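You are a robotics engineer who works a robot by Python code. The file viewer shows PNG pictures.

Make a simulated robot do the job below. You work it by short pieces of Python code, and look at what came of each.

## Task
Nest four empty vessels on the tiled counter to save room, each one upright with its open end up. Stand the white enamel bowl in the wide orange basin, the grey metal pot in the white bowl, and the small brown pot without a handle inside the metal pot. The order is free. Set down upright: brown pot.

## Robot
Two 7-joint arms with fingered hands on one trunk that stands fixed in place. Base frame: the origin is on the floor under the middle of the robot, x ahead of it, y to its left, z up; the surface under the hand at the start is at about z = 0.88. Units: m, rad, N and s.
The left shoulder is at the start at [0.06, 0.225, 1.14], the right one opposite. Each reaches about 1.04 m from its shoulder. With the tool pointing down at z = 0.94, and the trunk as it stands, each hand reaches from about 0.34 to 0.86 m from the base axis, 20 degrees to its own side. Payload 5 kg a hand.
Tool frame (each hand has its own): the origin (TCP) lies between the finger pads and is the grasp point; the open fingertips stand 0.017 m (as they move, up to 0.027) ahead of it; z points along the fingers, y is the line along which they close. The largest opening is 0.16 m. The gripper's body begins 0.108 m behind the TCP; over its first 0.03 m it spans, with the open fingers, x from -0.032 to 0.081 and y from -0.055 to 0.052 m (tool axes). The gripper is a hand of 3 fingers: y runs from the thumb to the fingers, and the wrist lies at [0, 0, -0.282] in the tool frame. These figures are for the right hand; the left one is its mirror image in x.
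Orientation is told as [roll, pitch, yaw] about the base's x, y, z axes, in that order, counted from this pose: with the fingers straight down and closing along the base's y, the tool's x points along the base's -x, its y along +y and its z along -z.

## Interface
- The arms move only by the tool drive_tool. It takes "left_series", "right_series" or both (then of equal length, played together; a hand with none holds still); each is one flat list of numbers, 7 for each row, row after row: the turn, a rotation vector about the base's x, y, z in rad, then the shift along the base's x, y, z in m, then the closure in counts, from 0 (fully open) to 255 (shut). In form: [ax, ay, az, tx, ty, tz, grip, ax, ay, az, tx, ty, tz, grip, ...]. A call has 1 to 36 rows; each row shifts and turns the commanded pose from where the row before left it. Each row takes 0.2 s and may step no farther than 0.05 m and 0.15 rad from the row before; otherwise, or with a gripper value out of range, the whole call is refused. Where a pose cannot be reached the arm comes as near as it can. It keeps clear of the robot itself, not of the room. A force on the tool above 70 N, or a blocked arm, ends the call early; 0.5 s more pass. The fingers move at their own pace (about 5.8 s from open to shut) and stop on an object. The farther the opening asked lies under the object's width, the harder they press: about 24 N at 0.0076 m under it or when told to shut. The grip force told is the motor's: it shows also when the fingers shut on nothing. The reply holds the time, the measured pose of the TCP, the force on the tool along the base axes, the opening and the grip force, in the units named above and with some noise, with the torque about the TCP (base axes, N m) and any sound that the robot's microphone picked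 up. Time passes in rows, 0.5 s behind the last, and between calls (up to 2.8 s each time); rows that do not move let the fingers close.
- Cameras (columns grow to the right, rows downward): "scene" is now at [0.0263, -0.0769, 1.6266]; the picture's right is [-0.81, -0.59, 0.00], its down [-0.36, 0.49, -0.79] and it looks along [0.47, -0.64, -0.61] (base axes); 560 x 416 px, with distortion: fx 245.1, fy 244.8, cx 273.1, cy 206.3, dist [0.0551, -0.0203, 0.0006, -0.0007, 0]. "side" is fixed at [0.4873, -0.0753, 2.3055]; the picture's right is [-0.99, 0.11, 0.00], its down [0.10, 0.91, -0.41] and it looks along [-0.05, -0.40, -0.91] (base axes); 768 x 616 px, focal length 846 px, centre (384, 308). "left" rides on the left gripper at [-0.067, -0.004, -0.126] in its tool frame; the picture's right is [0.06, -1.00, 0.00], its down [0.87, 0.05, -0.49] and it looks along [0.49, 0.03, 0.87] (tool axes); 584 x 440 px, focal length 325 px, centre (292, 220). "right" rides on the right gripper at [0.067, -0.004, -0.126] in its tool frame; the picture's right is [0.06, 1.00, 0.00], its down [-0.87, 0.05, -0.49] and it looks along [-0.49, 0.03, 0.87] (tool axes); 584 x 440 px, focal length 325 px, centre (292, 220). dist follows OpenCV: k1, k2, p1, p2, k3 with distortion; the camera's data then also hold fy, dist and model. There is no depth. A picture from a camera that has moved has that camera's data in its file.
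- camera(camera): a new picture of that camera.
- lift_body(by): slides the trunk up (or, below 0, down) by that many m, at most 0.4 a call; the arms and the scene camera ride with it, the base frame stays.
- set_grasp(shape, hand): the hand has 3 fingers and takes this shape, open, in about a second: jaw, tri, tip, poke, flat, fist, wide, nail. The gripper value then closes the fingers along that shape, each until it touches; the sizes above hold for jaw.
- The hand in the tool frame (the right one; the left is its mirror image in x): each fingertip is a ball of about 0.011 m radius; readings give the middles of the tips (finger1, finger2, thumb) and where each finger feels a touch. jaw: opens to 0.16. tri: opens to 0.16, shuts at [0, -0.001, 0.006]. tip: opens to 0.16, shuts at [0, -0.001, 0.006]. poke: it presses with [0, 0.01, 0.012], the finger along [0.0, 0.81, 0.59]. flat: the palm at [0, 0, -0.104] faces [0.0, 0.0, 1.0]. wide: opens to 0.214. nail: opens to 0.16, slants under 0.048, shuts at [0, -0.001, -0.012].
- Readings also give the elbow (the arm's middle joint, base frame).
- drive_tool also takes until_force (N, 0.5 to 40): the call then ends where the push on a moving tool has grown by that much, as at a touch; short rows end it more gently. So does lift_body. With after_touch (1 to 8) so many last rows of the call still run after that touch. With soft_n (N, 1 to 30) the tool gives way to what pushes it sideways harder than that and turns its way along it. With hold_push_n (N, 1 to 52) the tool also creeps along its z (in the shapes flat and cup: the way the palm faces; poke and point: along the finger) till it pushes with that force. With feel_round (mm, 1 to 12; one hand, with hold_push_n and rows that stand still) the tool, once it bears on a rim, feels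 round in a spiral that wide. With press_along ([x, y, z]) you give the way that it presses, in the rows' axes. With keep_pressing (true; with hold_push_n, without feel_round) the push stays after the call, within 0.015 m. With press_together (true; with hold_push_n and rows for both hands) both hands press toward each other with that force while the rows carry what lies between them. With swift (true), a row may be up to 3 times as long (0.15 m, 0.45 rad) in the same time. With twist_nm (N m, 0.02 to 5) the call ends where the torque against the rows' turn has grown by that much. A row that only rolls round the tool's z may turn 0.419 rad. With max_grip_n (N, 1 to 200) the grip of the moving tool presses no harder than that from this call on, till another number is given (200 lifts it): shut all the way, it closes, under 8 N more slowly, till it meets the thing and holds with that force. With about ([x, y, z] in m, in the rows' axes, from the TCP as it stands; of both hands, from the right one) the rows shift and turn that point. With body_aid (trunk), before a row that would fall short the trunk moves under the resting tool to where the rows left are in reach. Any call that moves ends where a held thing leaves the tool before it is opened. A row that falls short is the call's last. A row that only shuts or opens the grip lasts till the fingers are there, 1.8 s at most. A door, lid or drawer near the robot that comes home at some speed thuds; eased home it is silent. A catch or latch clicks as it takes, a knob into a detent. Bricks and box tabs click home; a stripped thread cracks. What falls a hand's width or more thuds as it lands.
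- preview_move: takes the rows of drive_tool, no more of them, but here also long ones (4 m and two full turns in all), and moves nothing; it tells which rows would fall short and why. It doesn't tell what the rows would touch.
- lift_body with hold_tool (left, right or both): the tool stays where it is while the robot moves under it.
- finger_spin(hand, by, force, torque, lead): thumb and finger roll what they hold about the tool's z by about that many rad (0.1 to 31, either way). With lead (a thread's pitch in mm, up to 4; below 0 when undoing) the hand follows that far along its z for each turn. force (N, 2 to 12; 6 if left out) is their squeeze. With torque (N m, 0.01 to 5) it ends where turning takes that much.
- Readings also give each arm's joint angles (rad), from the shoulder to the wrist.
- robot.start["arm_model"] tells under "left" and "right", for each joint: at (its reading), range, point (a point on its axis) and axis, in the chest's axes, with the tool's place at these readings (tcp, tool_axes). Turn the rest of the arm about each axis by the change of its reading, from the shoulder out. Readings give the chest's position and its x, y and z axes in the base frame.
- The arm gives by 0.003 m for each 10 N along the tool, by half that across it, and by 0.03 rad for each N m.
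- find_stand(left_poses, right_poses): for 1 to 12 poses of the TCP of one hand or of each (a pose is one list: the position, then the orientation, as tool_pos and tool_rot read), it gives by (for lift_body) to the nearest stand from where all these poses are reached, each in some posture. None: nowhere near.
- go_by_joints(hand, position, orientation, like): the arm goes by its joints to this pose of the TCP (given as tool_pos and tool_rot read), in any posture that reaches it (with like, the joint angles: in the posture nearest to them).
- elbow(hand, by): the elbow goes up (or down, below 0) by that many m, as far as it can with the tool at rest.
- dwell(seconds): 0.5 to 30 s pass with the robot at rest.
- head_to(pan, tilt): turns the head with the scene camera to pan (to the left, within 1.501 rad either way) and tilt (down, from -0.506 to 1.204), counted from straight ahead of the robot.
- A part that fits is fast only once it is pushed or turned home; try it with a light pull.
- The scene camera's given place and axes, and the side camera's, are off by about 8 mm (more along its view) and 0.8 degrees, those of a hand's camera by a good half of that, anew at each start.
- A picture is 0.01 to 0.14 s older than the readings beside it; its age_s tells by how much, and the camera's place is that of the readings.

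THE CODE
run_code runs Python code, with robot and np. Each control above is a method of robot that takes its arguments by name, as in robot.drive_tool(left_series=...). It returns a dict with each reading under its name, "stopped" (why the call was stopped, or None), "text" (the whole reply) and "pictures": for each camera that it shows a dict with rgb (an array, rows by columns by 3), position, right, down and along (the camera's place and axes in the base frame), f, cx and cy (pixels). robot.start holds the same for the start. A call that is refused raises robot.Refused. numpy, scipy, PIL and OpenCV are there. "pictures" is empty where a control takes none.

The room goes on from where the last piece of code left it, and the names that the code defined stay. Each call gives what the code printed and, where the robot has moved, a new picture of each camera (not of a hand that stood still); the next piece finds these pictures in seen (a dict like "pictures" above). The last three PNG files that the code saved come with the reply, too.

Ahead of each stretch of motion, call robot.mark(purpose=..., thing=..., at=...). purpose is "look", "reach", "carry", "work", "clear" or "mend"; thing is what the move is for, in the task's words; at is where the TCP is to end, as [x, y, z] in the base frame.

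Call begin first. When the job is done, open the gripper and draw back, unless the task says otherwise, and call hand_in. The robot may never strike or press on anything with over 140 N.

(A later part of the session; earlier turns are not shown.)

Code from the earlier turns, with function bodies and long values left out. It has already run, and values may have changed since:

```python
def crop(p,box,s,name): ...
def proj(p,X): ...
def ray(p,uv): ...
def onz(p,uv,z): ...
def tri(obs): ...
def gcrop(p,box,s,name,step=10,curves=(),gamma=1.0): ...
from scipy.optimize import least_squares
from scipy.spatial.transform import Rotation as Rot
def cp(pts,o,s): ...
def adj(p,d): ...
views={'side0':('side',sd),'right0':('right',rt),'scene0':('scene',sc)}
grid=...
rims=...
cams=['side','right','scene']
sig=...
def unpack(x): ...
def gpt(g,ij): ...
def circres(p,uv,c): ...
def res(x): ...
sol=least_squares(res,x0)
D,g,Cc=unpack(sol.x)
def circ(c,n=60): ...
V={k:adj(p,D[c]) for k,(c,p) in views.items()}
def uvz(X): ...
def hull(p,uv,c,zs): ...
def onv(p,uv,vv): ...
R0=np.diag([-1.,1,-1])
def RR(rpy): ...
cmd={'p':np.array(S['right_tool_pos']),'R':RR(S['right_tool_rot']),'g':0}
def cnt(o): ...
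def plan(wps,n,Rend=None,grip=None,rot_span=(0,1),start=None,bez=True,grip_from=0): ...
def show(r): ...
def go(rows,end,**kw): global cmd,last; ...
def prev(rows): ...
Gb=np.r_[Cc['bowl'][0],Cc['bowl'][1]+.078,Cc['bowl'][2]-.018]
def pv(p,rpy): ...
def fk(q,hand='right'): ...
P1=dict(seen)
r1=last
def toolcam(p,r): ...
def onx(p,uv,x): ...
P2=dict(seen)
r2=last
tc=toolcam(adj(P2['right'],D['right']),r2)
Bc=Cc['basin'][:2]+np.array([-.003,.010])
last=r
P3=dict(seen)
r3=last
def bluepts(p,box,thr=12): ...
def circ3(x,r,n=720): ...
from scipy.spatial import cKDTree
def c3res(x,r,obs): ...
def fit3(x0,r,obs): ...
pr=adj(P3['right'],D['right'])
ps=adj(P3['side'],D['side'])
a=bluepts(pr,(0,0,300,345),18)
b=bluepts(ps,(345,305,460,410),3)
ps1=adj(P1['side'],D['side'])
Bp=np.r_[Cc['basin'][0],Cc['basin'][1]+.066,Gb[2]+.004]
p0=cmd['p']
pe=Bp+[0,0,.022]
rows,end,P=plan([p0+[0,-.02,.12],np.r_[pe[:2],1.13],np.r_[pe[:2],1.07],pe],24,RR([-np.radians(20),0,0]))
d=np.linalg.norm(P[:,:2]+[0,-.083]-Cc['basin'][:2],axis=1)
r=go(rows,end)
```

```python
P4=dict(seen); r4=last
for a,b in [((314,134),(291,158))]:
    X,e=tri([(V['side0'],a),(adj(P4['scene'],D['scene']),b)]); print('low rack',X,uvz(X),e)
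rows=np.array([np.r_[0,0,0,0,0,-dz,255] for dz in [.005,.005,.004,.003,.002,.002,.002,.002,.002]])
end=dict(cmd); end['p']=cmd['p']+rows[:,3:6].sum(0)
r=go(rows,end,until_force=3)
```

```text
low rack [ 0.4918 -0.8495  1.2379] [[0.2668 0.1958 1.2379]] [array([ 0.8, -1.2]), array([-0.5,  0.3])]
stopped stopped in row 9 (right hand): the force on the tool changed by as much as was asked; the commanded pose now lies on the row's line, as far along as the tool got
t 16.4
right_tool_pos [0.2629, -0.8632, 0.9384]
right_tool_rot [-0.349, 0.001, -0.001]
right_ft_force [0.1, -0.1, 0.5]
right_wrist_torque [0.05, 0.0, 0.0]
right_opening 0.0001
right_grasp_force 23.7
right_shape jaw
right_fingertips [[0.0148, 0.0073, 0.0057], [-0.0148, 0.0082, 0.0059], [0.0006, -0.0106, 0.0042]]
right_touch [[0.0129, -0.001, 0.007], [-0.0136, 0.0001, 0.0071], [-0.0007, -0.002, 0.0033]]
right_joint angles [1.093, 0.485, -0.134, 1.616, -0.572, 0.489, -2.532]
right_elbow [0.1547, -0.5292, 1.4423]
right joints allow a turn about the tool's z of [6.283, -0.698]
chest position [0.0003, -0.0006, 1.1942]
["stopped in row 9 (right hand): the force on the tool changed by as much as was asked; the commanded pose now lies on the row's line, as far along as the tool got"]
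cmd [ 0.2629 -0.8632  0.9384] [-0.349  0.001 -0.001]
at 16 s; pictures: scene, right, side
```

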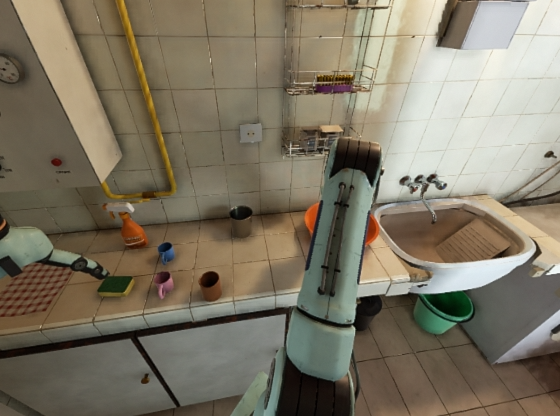

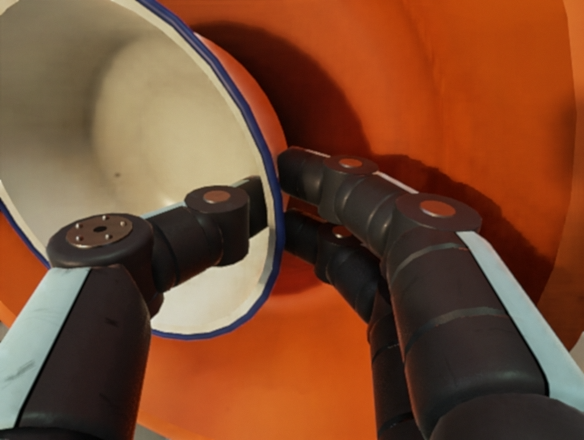

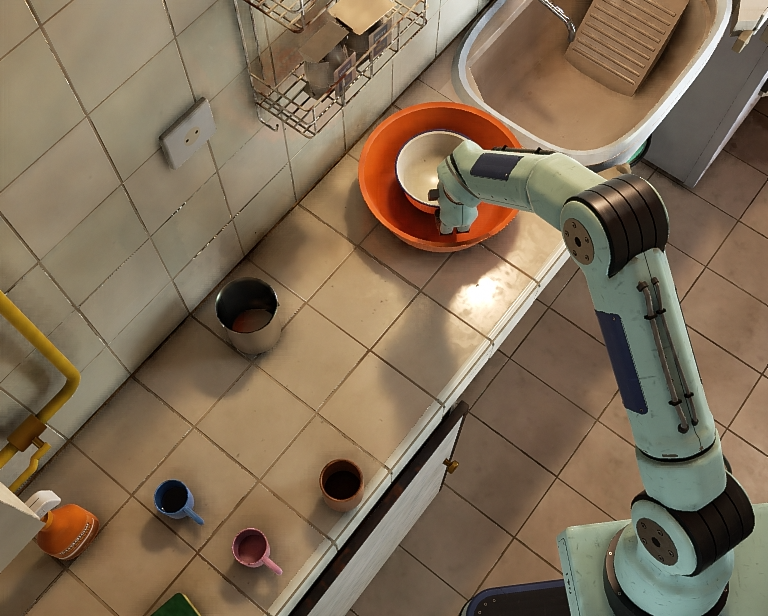

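```python
P5=dict(seen); r5=last
gcrop(P1['right'],(320,135,480,295),7,'a.png',gamma=.6)
gcrop(P1['right'],(90,150,240,290),7,'b.png',gamma=.6)
gcrop(P4['right'],(260,130,500,330),5,'c.png',gamma=.6)
```

```text
at 16 s; pictures: a.png, b.png, c.png
```

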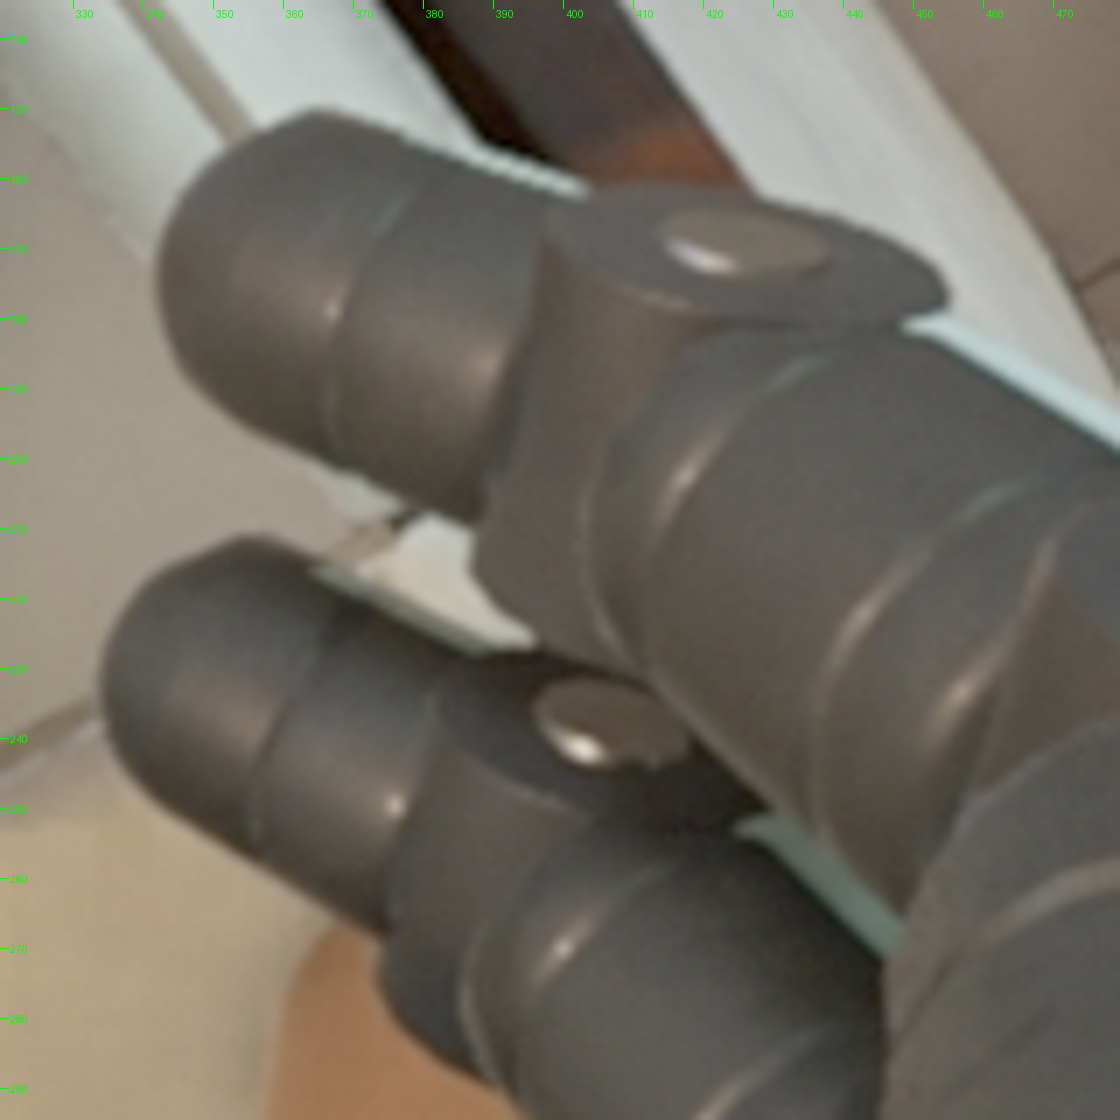

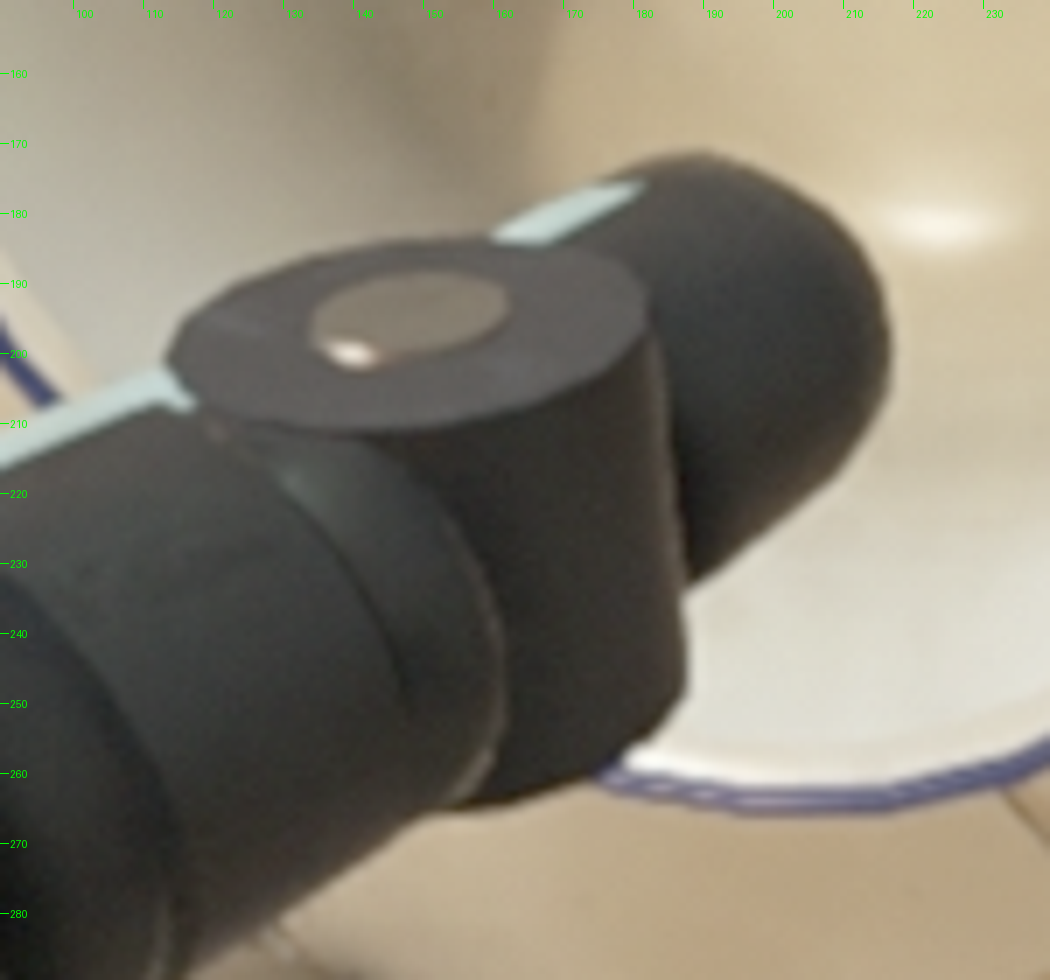

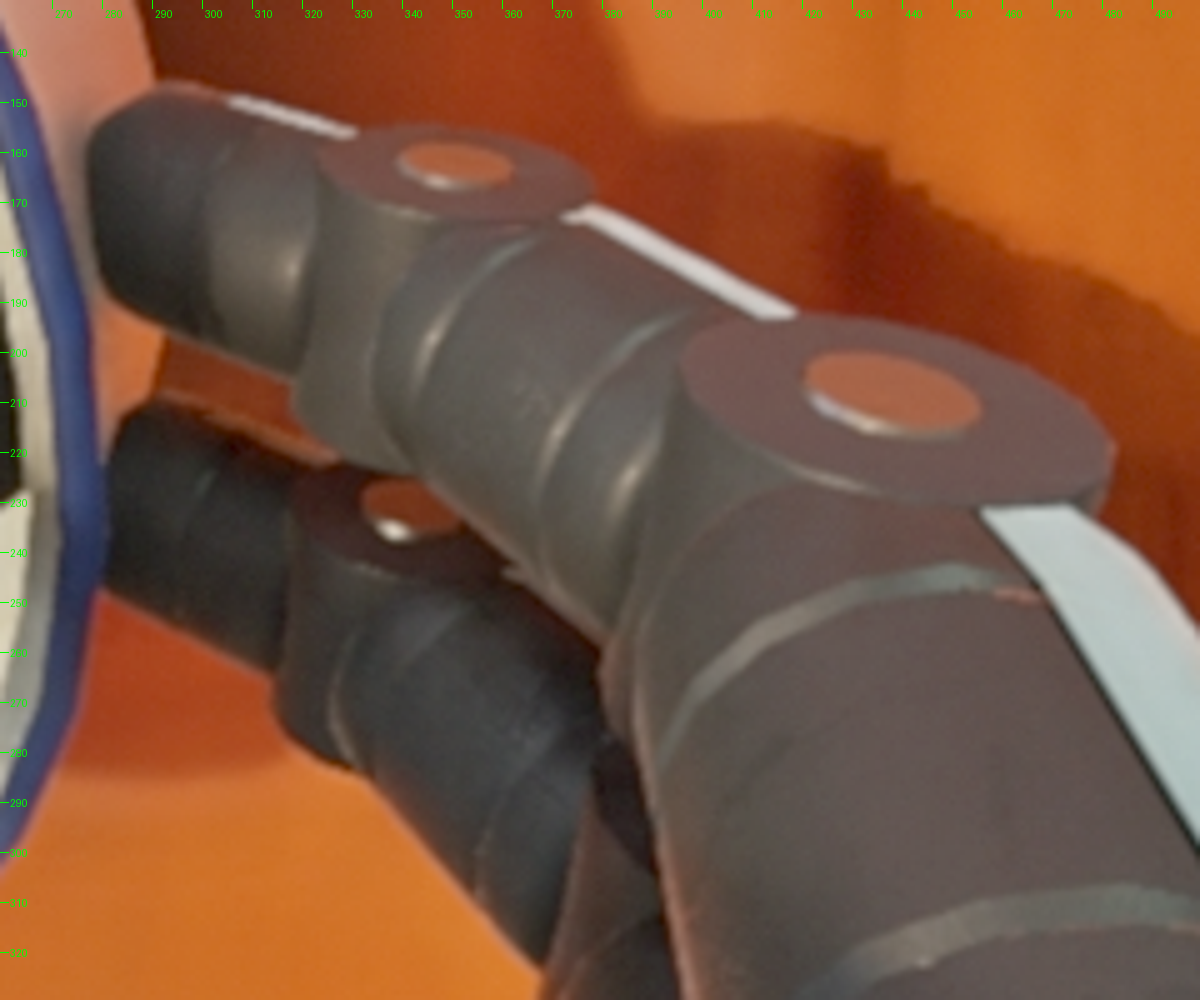

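```python
gcrop(P1['right'],(100,250,440,420),3.6,'a.png',gamma=.8)
gcrop(P4['scene'],(180,195,290,315),9,'b.png',gamma=.8)
gcrop(P2['right'],(130,300,390,440),4.5,'c.png',gamma=.8)
```

```text
at 16 s; pictures: a.png, b.png, c.png
```

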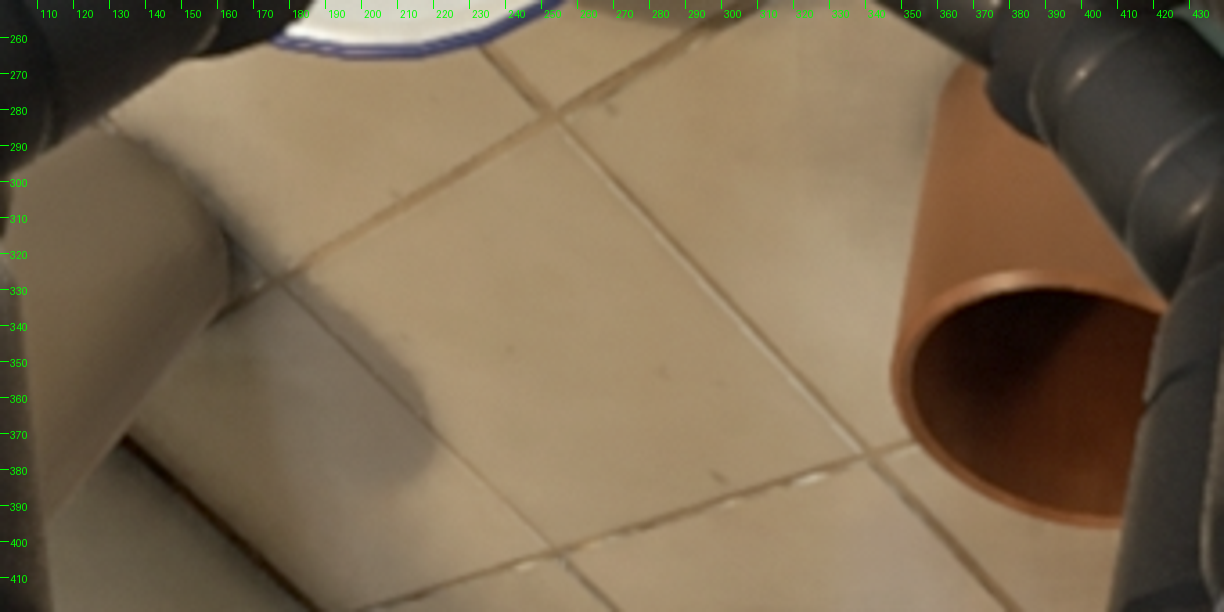

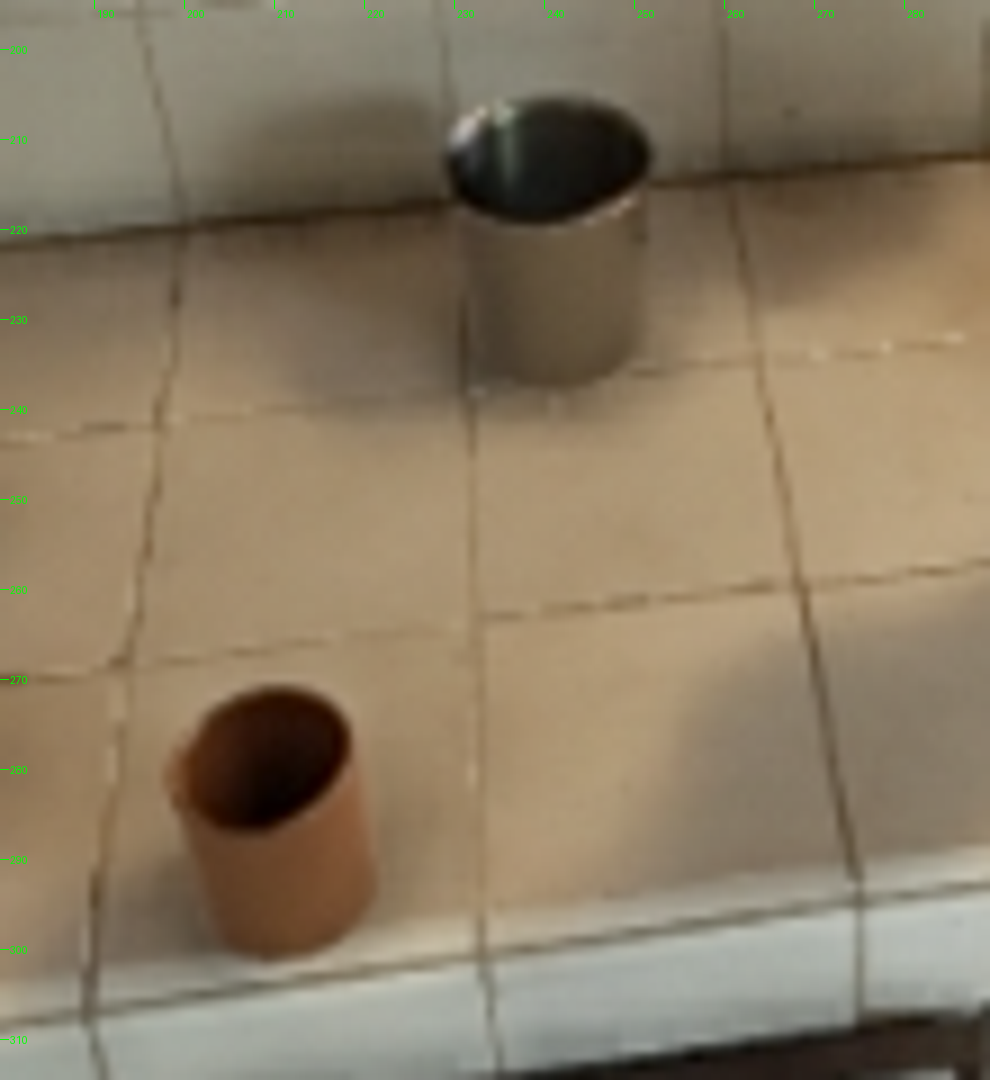

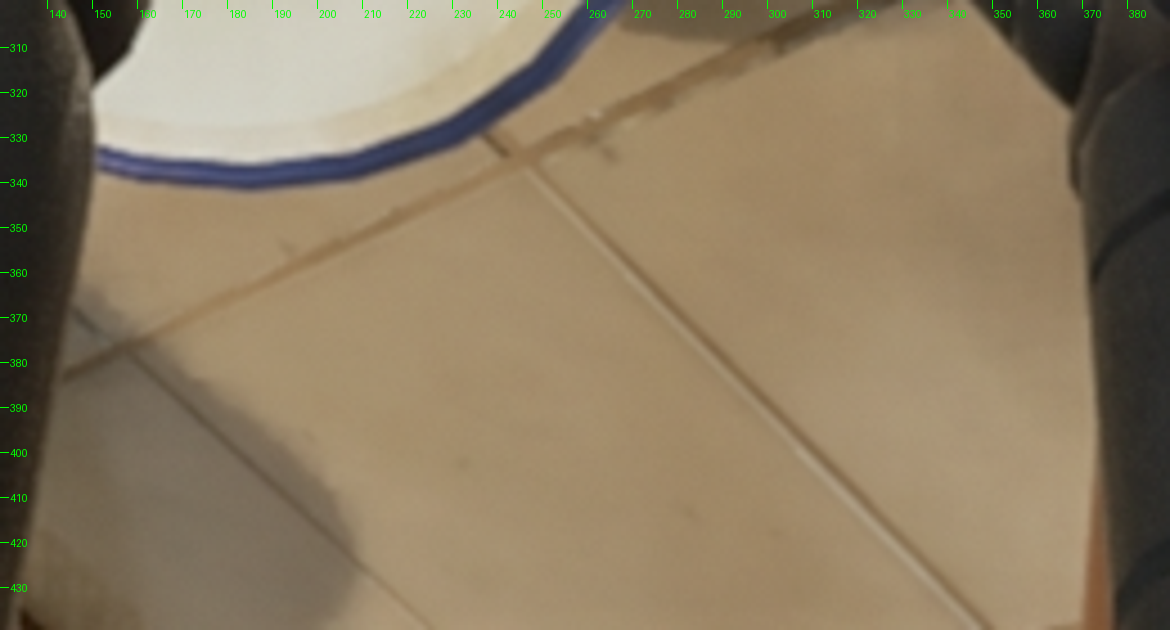

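```python
views.update({'right1':('right',P1['right']),'right2':('right',P2['right']),'scene4':('scene',P4['scene'])})
for ij,q in [((0,0),(553,117)),((0,1),(277,281)),((-1,0),(866,458)),((-1,1),(558,556))]: grid.append(('right1',ij,cp([q],(100,250),3.6)[0]))
for ij,q in [((0,0),(520,160)),((0,1),(125,351))]: grid.append(('right2',ij,cp([q],(130,300),4.5)[0]))
for ij,q in [((0,0),(476,621)),((0,1),(467,391)),((-1,0),(127,665)),((-1,1),(161,425)),((1,0),(800,584)),((1,1),(759,361))]: grid.append(('scene4',ij,cp([q],(180,195),9)[0]))
rims+= [('brown','right1',cp([(891,370),(905,425),(950,475),(1020,514),(1100,529),(1020,270),(940,295),(1120,285)],(100,250),3.6)),
('metal','scene4',cp([(555,94),(620,108),(655,155),(625,202),(540,228),(470,210),(444,160),(480,110)],(180,195),9)),
('metalbase','scene4',cp([(560,387),(500,372),(610,373)],(180,195),9)),
('metalbase','right1',cp([(130,143),(190,190),(222,235),(232,275)],(100,250),3.6)),
('basin','side0',cp([(560,866),(370,832),(200,728),(760,826),(920,717)],(345,90),5.5))]
a=bluepts(P1['right'],(40,0,300,270),18); rims.append(('bowlm','right1',a[np.random.RandomState(0).choice(len(a),200)]))
TC0=toolcam(P1['right'],r1)
vk=[k for k in views if k.startswith('right')]
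def res(x):
    D,g,Cc=unpack(x); Cc['bowlm']=Cc['bowl']; r=[]
    E={k:x[41+6*i:47+6*i] for i,k in enumerate(vk)}
    V={k:adj(p,D[c]+E.get(k,0)) for k,(c,p) in views.items()}
    for k in vk: r+=list(E[k]/np.array([.0005]*3+[.0015]*3))
    for c in cams: r+=list(D[c]/sig[c])
    r.append((g[2]-.88)/.004)
    r+=list((proj(adj(TC0,D['right']),[0,.0002,.0055])[0]-[277.4,202.5])/np.array([1.2,3]))
    for v_,ij,uv in grid: r+=list((proj(V[v_],gpt(g,ij))[0]-uv)/.6)
    for n,v_,uv in rims: r+=list(circres(V[v_],uv,Cc[n])/(1.5 if 'base' in n else 3 if n=='bowlm' else .7))
    return np.array(r)
sol=least_squares(res,np.r_[sol.x[:41],np.zeros(6*len(vk))]); D,g,Cc=unpack(sol.x)
print(sol.cost,len(sol.fun)); print(D);print(g);print(Cc)
cov=np.linalg.inv(sol.jac.T@sol.jac); print(np.sqrt(np.diag(cov))[18:41])
tc=adj(TC0,D['right']); print(proj(tc,[0,0,.0055]))
for xx in (.024,.026,.028):
    print(xx,onx(tc,[(426.3,168.7)],xx),onx(tc,[(407,237.3)],xx-.03),onx(tc,[(350.7,161.8),(438.5,207.8)],xx),onx(tc,[(342,230.5)],xx-.03))
for xx in(.012,.014,.016): print(onx(tc,[(216,197),(99,230),(148,194.5),(22,239)],xx))
print(onx(tc,[(517,222)],.028))
```

```text
57.5313282628193 479
{'side': array([ 0.0036,  0.002 ,  0.0038, -0.0003,  0.0079,  0.0022]), 'right': array([ 0.0058,  0.0014, -0.0015,  0.0015, -0.0012,  0.0053]), 'scene': array([ 0.0016,  0.0044,  0.0031,  0.0029,  0.0082, -0.0063])}
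[ 0.5424 -0.5175  0.879  -2.355   0.1503]
{'bowl': array([ 0.3867, -0.5476,  0.9532,  0.085 ]), 'metal': array([ 0.6385, -0.6834,  0.9968,  0.0531]), 'brown': array([ 0.5089, -0.3773,  0.9594,  0.0348]), 'basin': array([ 0.2647, -0.9227,  0.9743,  0.1584]), 'brownbase': array([ 0.5089, -0.3773,  0.881 ,  0.0353]), 'metalbase': array([ 0.6385, -0.6834,  0.882 ,  0.0452])}
[0.002  0.0011 0.0024 0.0043 0.0006 0.0019 0.0009 0.0023 0.0003 0.0023 0.0012 0.0025 0.0003 0.0018 0.0011 0.0024 0.0002 0.003  0.0032 0.0043 0.0008
 0.0007 0.001 ]
[[277.7892 202.2802]]
0.024 [[ 0.024   0.0576 -0.0069]] [[-0.006   0.0561 -0.0097]] [[ 0.024   0.0284 -0.0036]
 [ 0.024   0.0487 -0.0414]] [[-0.006   0.0285 -0.0067]]
0.026 [[ 0.026   0.055  -0.0127]] [[-0.004   0.0546 -0.013 ]] [[ 0.026   0.0272 -0.0096]
 [ 0.026   0.0465 -0.0455]] [[-0.004   0.0278 -0.0101]]
0.028 [[ 0.028   0.0524 -0.0185]] [[-0.002   0.0531 -0.0163]] [[ 0.028   0.026  -0.0156]
 [ 0.028   0.0443 -0.0497]] [[-0.002   0.0271 -0.0135]]
[[ 0.012  -0.0227 -0.0172]
 [ 0.012  -0.0521 -0.044 ]
 [ 0.012  -0.0475 -0.0181]
 [ 0.012  -0.07   -0.0506]]
[[ 0.014  -0.0217 -0.0213]
 [ 0.014  -0.0501 -0.0471]
 [ 0.014  -0.0456 -0.0222]
 [ 0.014  -0.0673 -0.0535]]
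[[ 0.016  -0.0208 -0.0254]
 [ 0.016  -0.048  -0.0502]
 [ 0.016  -0.0438 -0.0262]
 [ 0.016  -0.0646 -0.0564]]
[[ 0.028   0.0622 -0.0556]]
at 16 s; pictures: none, as the robot has not moved
```

```python
def handpts(o):
    k=(o-.009)/.046
    F=np.array([[.015,.006],[.034,-.012],[.0505,-.048],[.045,-.104]])*(1-k)+k*np.array([[.038,.006],[.0545,-.014],[.064,-.053],[.045,-.104]])
    T=np.array([[-.0155,.0045],[-.0256,-.0223],[-.053,-.049],[-.045,-.104]])*(1-k)+k*np.array([[-.0387,.005],[-.045,-.023],[-.067,-.054],[-.045,-.104]])
    out=[]
    for j,(x,C_,rad) in enumerate(((.015,F,[.010,.011,.012,.012]),(-.015,F,[.010,.011,.012,.012]),(0,T,[.0115,.0125,.014,.014]))):
        for i in range(3):
            for t in np.linspace(0,1,12): out.append([x,*(C_[i]*(1-t)+C_[i+1]*t),rad[i]*(1-t)+rad[i+1]*t,j])
    return np.array(out)
prof=np.array([[.046,h] for h in np.linspace(.003,.104,200)]+[[.046+.0055*t,.104+.014*t] for t in np.linspace(0,1,40)])
kd=cKDTree(prof)
def wallgap(X):
    rr=np.hypot(X[:,0],X[:,1]); d=kd.query(np.c_[rr,X[:,2]])[0]
    out=(X[:,2]<.118)&(rr>np.interp(X[:,2],prof[:,1],prof[:,0])); return np.where(out,-d,d)
def state(gam,tau,y,z,dep=.007,o=.012):
    # thumb outside at -y; lean toward +y. brown frame origin: rim centre
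    Rh=RR([-gam,0,0]).as_matrix()@R0
    tcp=np.array([0,-.0455,-dep])-Rh@np.array([0,-.0155,.0045])
    H=handpts(o); X=H[:,:3]@Rh.T+tcp
    Rt=RR([-tau,0,0]).as_matrix(); off=np.array([0,y,z])
    X=X@Rt.T+off; Bq=np.array([[0,s*.035,h] for s in(-1,1) for h in(-.001,-.079)])@Rt.T+off
    gp=wallgap(X)-H[:,3]
    return gp[H[:,4]==2].min(),gp[H[:,4]<2].min(),wallgap(Bq).min(),Bq[:,2].min()-.004,(Rt@[0,0,-.045]+off)[2]-.038,Rt@tcp+off
for gam in (-5,0,5,10):
  for tau in (0,8,12,15):
    best=None
    for z in np.arange(.085,.14,.001):
        for y in np.arange(0,.022,.001):
            s=state(np.radians(gam),np.radians(tau),y,z)
            if min(s[:3])>.0005 and s[3]>-.001: best=(y,z,s);break
        if best:break
    if best: print(gam,tau,np.round(best[:2],3),np.round(best[2][:5],4),best[2][5])
```

```text
-5 0 [0.01  0.124] [0.0009 0.0237 0.001  0.041  0.041 ] [ 0.     -0.0205  0.1228]
-5 8 [0.012 0.113] [0.0013 0.0184 0.0007 0.0259 0.0304] [ 0.     -0.0183  0.1161]
-5 12 [0.011 0.11 ] [0.0006 0.0166 0.001  0.0214 0.028 ] [ 0.     -0.019   0.1152]
-5 15 [0.011 0.107] [0.0006 0.0139 0.0015 0.0176 0.0255] [ 0.     -0.0187  0.1138]
0 0 [0.01  0.122] [0.0008 0.022  0.001  0.039  0.039 ] [ 0.     -0.02    0.1195]
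0 8 [0.012 0.113] [0.0014 0.0151 0.0007 0.0259 0.0304] [ 0.     -0.0181  0.1147]
0 12 [0.011 0.11 ] [0.0006 0.0127 0.001  0.0214 0.028 ] [ 0.     -0.0189  0.1138]
0 15 [0.011 0.107] [0.0007 0.0095 0.0015 0.0176 0.0255] [ 0.     -0.0186  0.1123]
5 0 [0.01  0.121] [0.0006 0.0189 0.001  0.038  0.038 ] [ 0.     -0.0197  0.1171]
5 8 [0.011 0.113] [0.0005 0.0117 0.0016 0.0259 0.0304] [ 0.     -0.0189  0.1133]
5 12 [0.011 0.11 ] [0.0007 0.0081 0.001  0.0214 0.028 ] [ 0.     -0.0188  0.1124]
5 15 [0.011 0.107] [0.0007 0.0045 0.0015 0.0176 0.0255] [ 0.     -0.0187  0.1109]
10 0 [0.01  0.121] [0.0006 0.0155 0.001  0.038  0.038 ] [ 0.     -0.0195  0.1157]
10 8 [0.011 0.113] [0.0006 0.007  0.0016 0.0259 0.0304] [ 0.     -0.0189  0.1119]
10 12 [0.011 0.11 ] [0.0008 0.0029 0.001  0.0214 0.028 ] [ 0.     -0.0189  0.111 ]
10 15 [0.01  0.109] [0.0006 0.0012 0.0018 0.0196 0.0275] [ 0.     -0.0198  0.1115]
at 16 s; pictures: none, as the robot has not moved
```

```python
def state2(gam,tau,y,z,dep=.006,o=.003):
    Rh=RR([-gam,0,0]).as_matrix()@RR([0,0,np.pi]).as_matrix()@R0
    H=handpts(o); H0=handpts(0.)
    tcp=np.array([0,-.0405,-dep])-Rh@np.array([0,H0[0,1],H0[0,2]])
    X=H[:,:3]@Rh.T+tcp
    Rt=RR([-tau,0,0]).as_matrix(); off=np.array([0,y,z])
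    X=X@Rt.T+off; Bq=np.array([[0,s*.035,h] for s in(-1,1) for h in(-.001,-.079)])@Rt.T+off
    gp=wallgap(X)-H[:,3]
    return gp[H[:,4]==2].min(),gp[H[:,4]<2].min(),wallgap(Bq).min(),Bq[:,2].min()-.004,(Rt@[0,0,-.045]+off)[2]-.038,Rt@tcp+off
for gam in (0,5,10,15):
  for tau in (0,8,12,15):
    best=None
    for z in np.arange(.085,.14,.001):
        for y in np.arange(0,.022,.001):
            s=state2(np.radians(gam),np.radians(tau),y,z)
            if min(s[:3])>.0005 and s[3]>-.001: best=(y,z,s);break
        if best:break
    if best: print(gam,tau,np.round(best[:2],3),np.round(best[2][:5],4),best[2][5])
V={k:adj(p,D[c]) for k,(c,p) in views.items()}
print('metal inner line')
hull(V['right0'],cp([(215,690),(300,780),(400,828),(550,857),(680,825),(770,750)],(115,165),7),Cc['metal'],g[2]+np.arange(0.095,.11,.003))
hull(V['right0'],cp([(470,430),(540,490),(640,530),(720,527)],(115,165),7),Cc['metal'],g[2]+np.arange(0.0,.01,.003))
hull(V['side0'],cp([(288,610),(330,510),(420,450),(520,438),(600,450),(655,490)],(200,260),9),Cc['metal'],g[2]+np.arange(0.0,.01,.003))
hull(V['right1'],cp([(200,338),(150,400),(100,462),(60,510)],(100,250),3.6),Cc['metal'],g[2]+np.arange(0.0,.12,.015))
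```

```text
0 0 [0.01  0.124] [0.03   0.0009 0.001  0.041  0.041 ] [ 0.    -0.02   0.124]
0 8 [0.012 0.114] [0.0269 0.001  0.001  0.0269 0.0314] [ 0.     -0.0177  0.1182]
0 12 [0.011 0.11 ] [0.0213 0.0007 0.001  0.0214 0.028 ] [ 0.     -0.0183  0.1162]
0 15 [0.011 0.106] [0.0156 0.0006 0.0015 0.0166 0.0245] [ 0.     -0.018   0.1138]
5 0 [0.01  0.122] [0.0287 0.0007 0.001  0.039  0.039 ] [ 0.     -0.0195  0.1211]
5 8 [0.011 0.113] [0.0202 0.001  0.0016 0.0259 0.0304] [ 0.     -0.0184  0.1162]
5 12 [0.011 0.108] [0.0129 0.0009 0.001  0.0194 0.026 ] [ 0.     -0.0181  0.1132]
5 15 [0.011 0.104] [0.007  0.001  0.0015 0.0146 0.0225] [ 0.     -0.0178  0.1107]
10 0 [0.01 0.12] [0.0254 0.0006 0.001  0.037  0.037 ] [ 0.     -0.0191  0.1181]
10 8 [0.011 0.111] [0.0117 0.0012 0.0009 0.0239 0.0284] [ 0.     -0.0181  0.1132]
10 12 [0.011 0.105] [0.0033 0.0009 0.001  0.0164 0.023 ] [ 0.     -0.0179  0.1092]
10 15 [0.009 0.104] [0.0005 0.0006 0.0008 0.0146 0.0225] [ 0.     -0.0196  0.1097]
15 0 [0.01  0.118] [0.0172 0.0006 0.001  0.035  0.035 ] [ 0.     -0.0188  0.1151]
15 8 [0.011 0.107] [0.001  0.0007 0.0005 0.0199 0.0244] [ 0.     -0.0179  0.1081]
15 12 [0.008 0.109] [0.0008 0.0011 0.0033 0.0204 0.027 ] [ 0.     -0.0208  0.1121]
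15 15 [0.009 0.112] [0.0011 0.004  0.0008 0.0226 0.0305] [ 0.     -0.0196  0.1166]
metal inner line
0.095 [0.054  0.0539 0.0519 0.051  0.0486 0.0469]
0.098 [0.0518 0.0511 0.049  0.0483 0.0467 0.0461]
0.101 [0.0497 0.0484 0.0461 0.0457 0.045  0.0455]
0.104 [0.0476 0.0457 0.0432 0.0431 0.0433 0.045 ]
0.107 [0.0456 0.043  0.0403 0.0406 0.0418 0.0447]
0.0 [0.0446 0.045  0.0464 0.0459]
0.003 [0.0428 0.0429 0.0444 0.0442]
0.006 [0.0409 0.0407 0.0423 0.0425]
0.009 [0.0391 0.0386 0.0403 0.0408]
0.0 [0.0439 0.0467 0.0466 0.0453 0.0461 0.0447]
0.003 [0.0432 0.0454 0.0452 0.044  0.0451 0.044 ]
0.006 [0.0425 0.0442 0.0438 0.0427 0.0441 0.0433]
0.009 [0.0418 0.043  0.0423 0.0413 0.043  0.0427]
0.0 [0.0583 0.105  0.169  0.2285]
0.015 [0.0475 0.0785 0.1354 0.1903]
0.03 [0.0514 0.0568 0.103  0.1527]
0.045 [0.0675 0.0474 0.0735 0.1162]
0.06 [0.0893 0.0567 0.0519 0.082 ]
0.075 [0.1137 0.0783 0.05   0.0551]
0.09 [0.1393 0.1049 0.0693 0.049 ]
0.105 [0.1655 0.1334 0.0981 0.0695]
at 16 s; pictures: none, as the robot has not moved
```

```python
def lean(yaw,ang,dirxy):
    d=np.r_[dirxy,0]/np.linalg.norm(dirxy)
    return Rot.from_rotvec(np.cross([0,0,1],d)*np.radians(ang))*RR([0,0,np.radians(yaw)])
Rg=lean(-90,5,[-1,0])
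Gk=np.r_[Cc['brown'][0]+.0325,Cc['brown'][1],Cc['brown'][2]-.008+.0055]
up=np.array([0,np.sin(.26),np.cos(.26)])
rows1=np.array([np.r_[np.zeros(6),cnt(.02)]]+[np.r_[0,0,0,up*s,cnt(.02)] for s in(.006,.012,.016,.018)])
mid={'p':cmd['p']+rows1[:,3:6].sum(0),'R':cmd['R'],'g':cnt(.02)}
pre=Gk+[0,0,.035]
rows2,end,P=plan([mid['p']+[0,.03,.1],pre+[0,0,.13],pre],22,Rg,cnt(.03),start=mid)
print(np.linalg.norm(rows2[:,3:6],axis=1).max(),np.linalg.norm(rows2[:,:3],axis=1).max())
t=robot.preview_move(right_series=[float(x) for x in np.vstack([rows1,rows2]).ravel()])['text'];print(t)
assert t.startswith('every')
robot.mark(purpose='clear',thing='white enamel bowl',at=[float(x) for x in mid['p']])
r=go(rows1,mid); P6=dict(r['pictures']); r6=r
assert not r['stopped'] and abs(r['right_ft_force'][2])<1.2
robot.mark(purpose='reach',thing='small brown pot',at=[float(x) for x in Gk])
r=go(rows2,end)
print(P6.keys())
```

```text
0.03783648906768322 0.10993969863366992
every row is in reach
right fingertips at the last pose, as now bent (base frame): [[0.548, -0.362, 0.986], [0.549, -0.392, 0.986], [0.531, -0.377, 0.986]]
stopped None
t 18.9
right_tool_pos [0.2616, -0.8502, 0.987]
right_tool_rot [-0.351, -0.001, 0.002]
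right_ft_force [0.7, 0.3, -1.3]
right_wrist_torque [0.04, -0.02, 0.01]
right_opening 0.0216
right_grasp_force 0.0
right_shape jaw
right_fingertips [[0.0154, 0.0204, 0.0062], [-0.0145, 0.0204, 0.0056], [0.0, -0.0226, 0.0042]]
right_joint angles [1.073, 0.38, -0.127, 1.66, -0.59, 0.564, -2.559]
right_elbow [0.1439, -0.5059, 1.4736]
right joints allow a turn about the tool's z of [6.283, -0.524]
chest position [0.0003, -0.0007, 1.1942]
[]
cmd [ 0.2629 -0.8498  0.9887] [-0.349  0.001 -0.001]
Traceback (most recent call last):
  File "code22", line 17, in <module>
    assert not r['stopped'] and abs(r['right_ft_force'][2])<1.2
           ^^^^^^^^^^^^^^^^^^^^^^^^^^^^^^^^^^^^^^^^^^^^^^^^^^^^
AssertionError
at 19 s; pictures: scene, right, side
```

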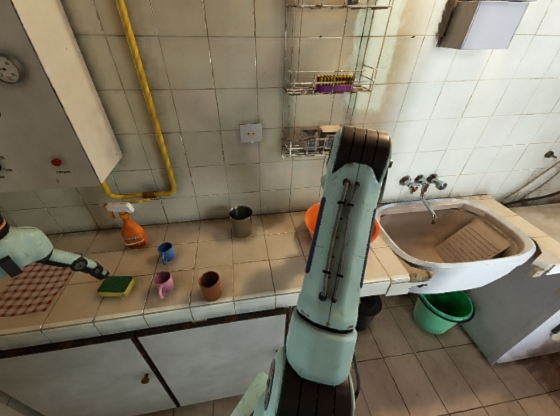

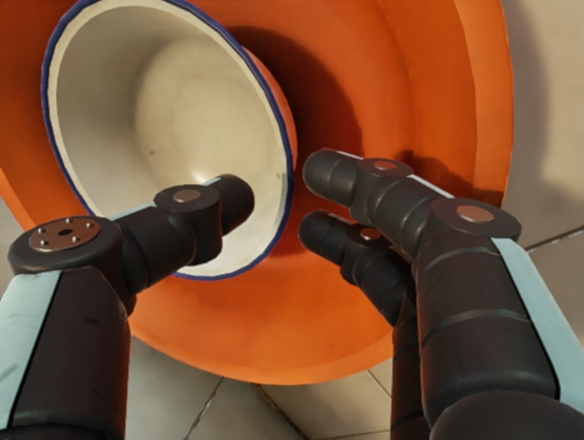

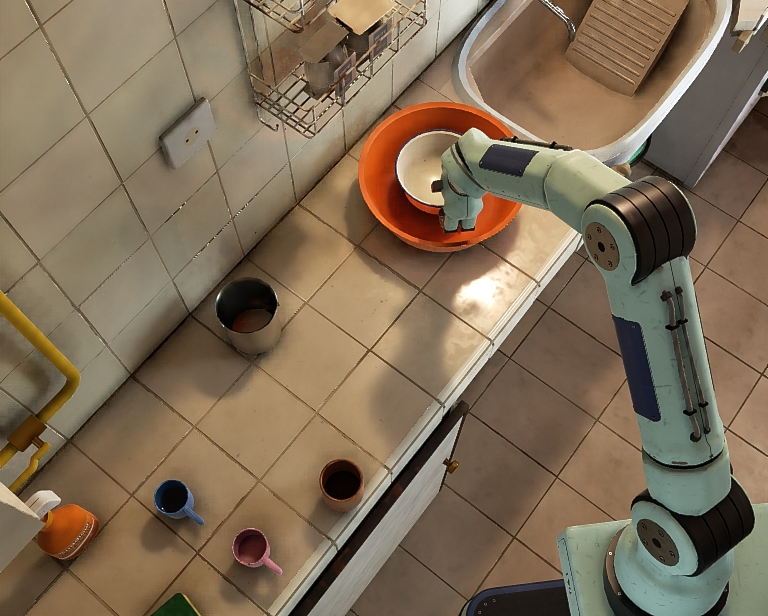

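```python
P6=dict(seen)
robot.mark(purpose='reach',thing='small brown pot',at=[float(x) for x in Gk])
r=go(rows2,end)
```

```text
stopped None
t 23.8
right_tool_pos [0.5419, -0.3768, 0.9913]
right_tool_rot [0.09, -0.001, -1.57]
right_ft_force [0.3, -0.6, -0.1]
right_wrist_torque [0.02, -0.01, -0.02]
right_opening 0.0312
right_grasp_force 0.1
right_shape jaw
right_fingertips [[0.015, 0.0257, 0.006], [-0.0155, 0.0247, 0.0059], [-0.0007, -0.0276, 0.0045]]
right_joint angles [0.183, 0.415, -0.08, 1.963, -0.677, 0.742, -0.091]
right_elbow [0.2536, -0.3809, 1.5111]
right joints allow a turn about the tool's z of [4.887, -3.142]
chest position [0.0002, -0.0005, 1.1943]
[]
cmd [ 0.5414 -0.3773  0.9919] [ 0.0873  0.     -1.5708]
at 24 s; pictures: scene, right, side
```

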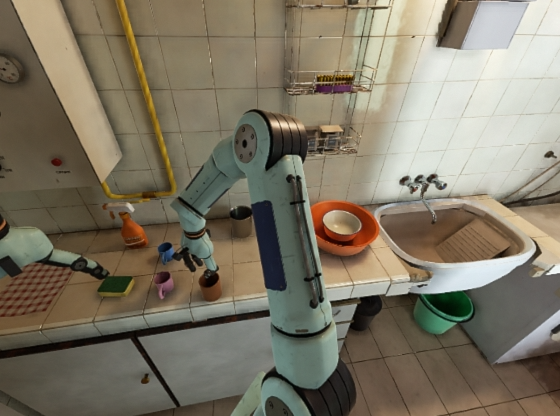

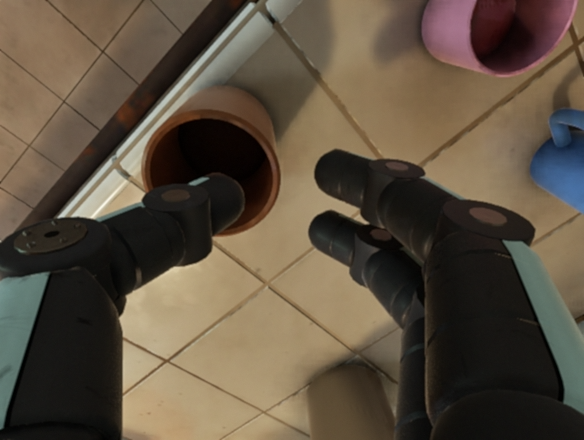

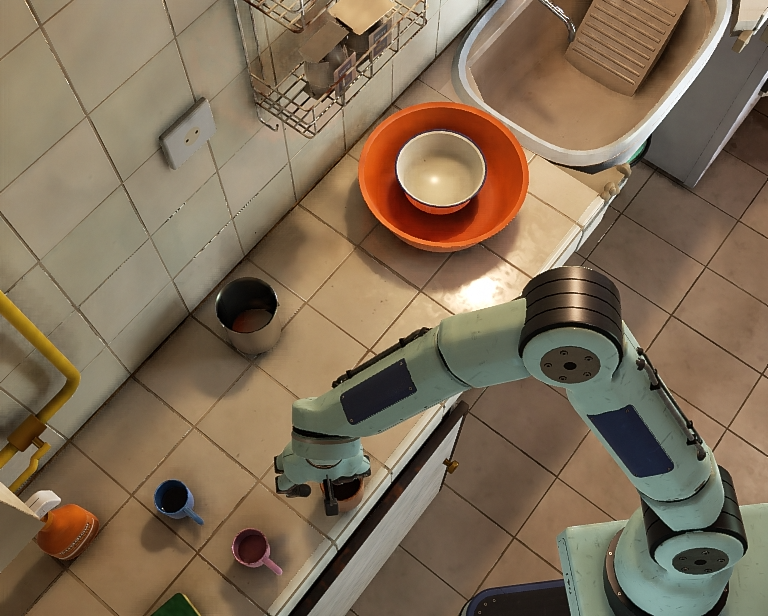

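```python
P7=dict(seen); r7=last
cv=[circ(c) for c in Cc.values()]
gcrop(adj(P7['right'],D['right']),(125,70,300,250),6,'a.png',gamma=.7,curves=[circ(Cc['brown'],24),circ(Cc['brownbase'],24)])
gcrop(adj(P7['right'],D['right']),(130,240,430,440),4,'b.png',gamma=.8,curves=[circ(Cc['metalbase'],24),np.array([gpt(g,(i,j)) for i in range(-1,3) for j in (0,1)])])
gcrop(P7['side'],(385,115,500,225),9,'c.png')
```

```text
at 24 s; pictures: a.png, b.png, c.png
```

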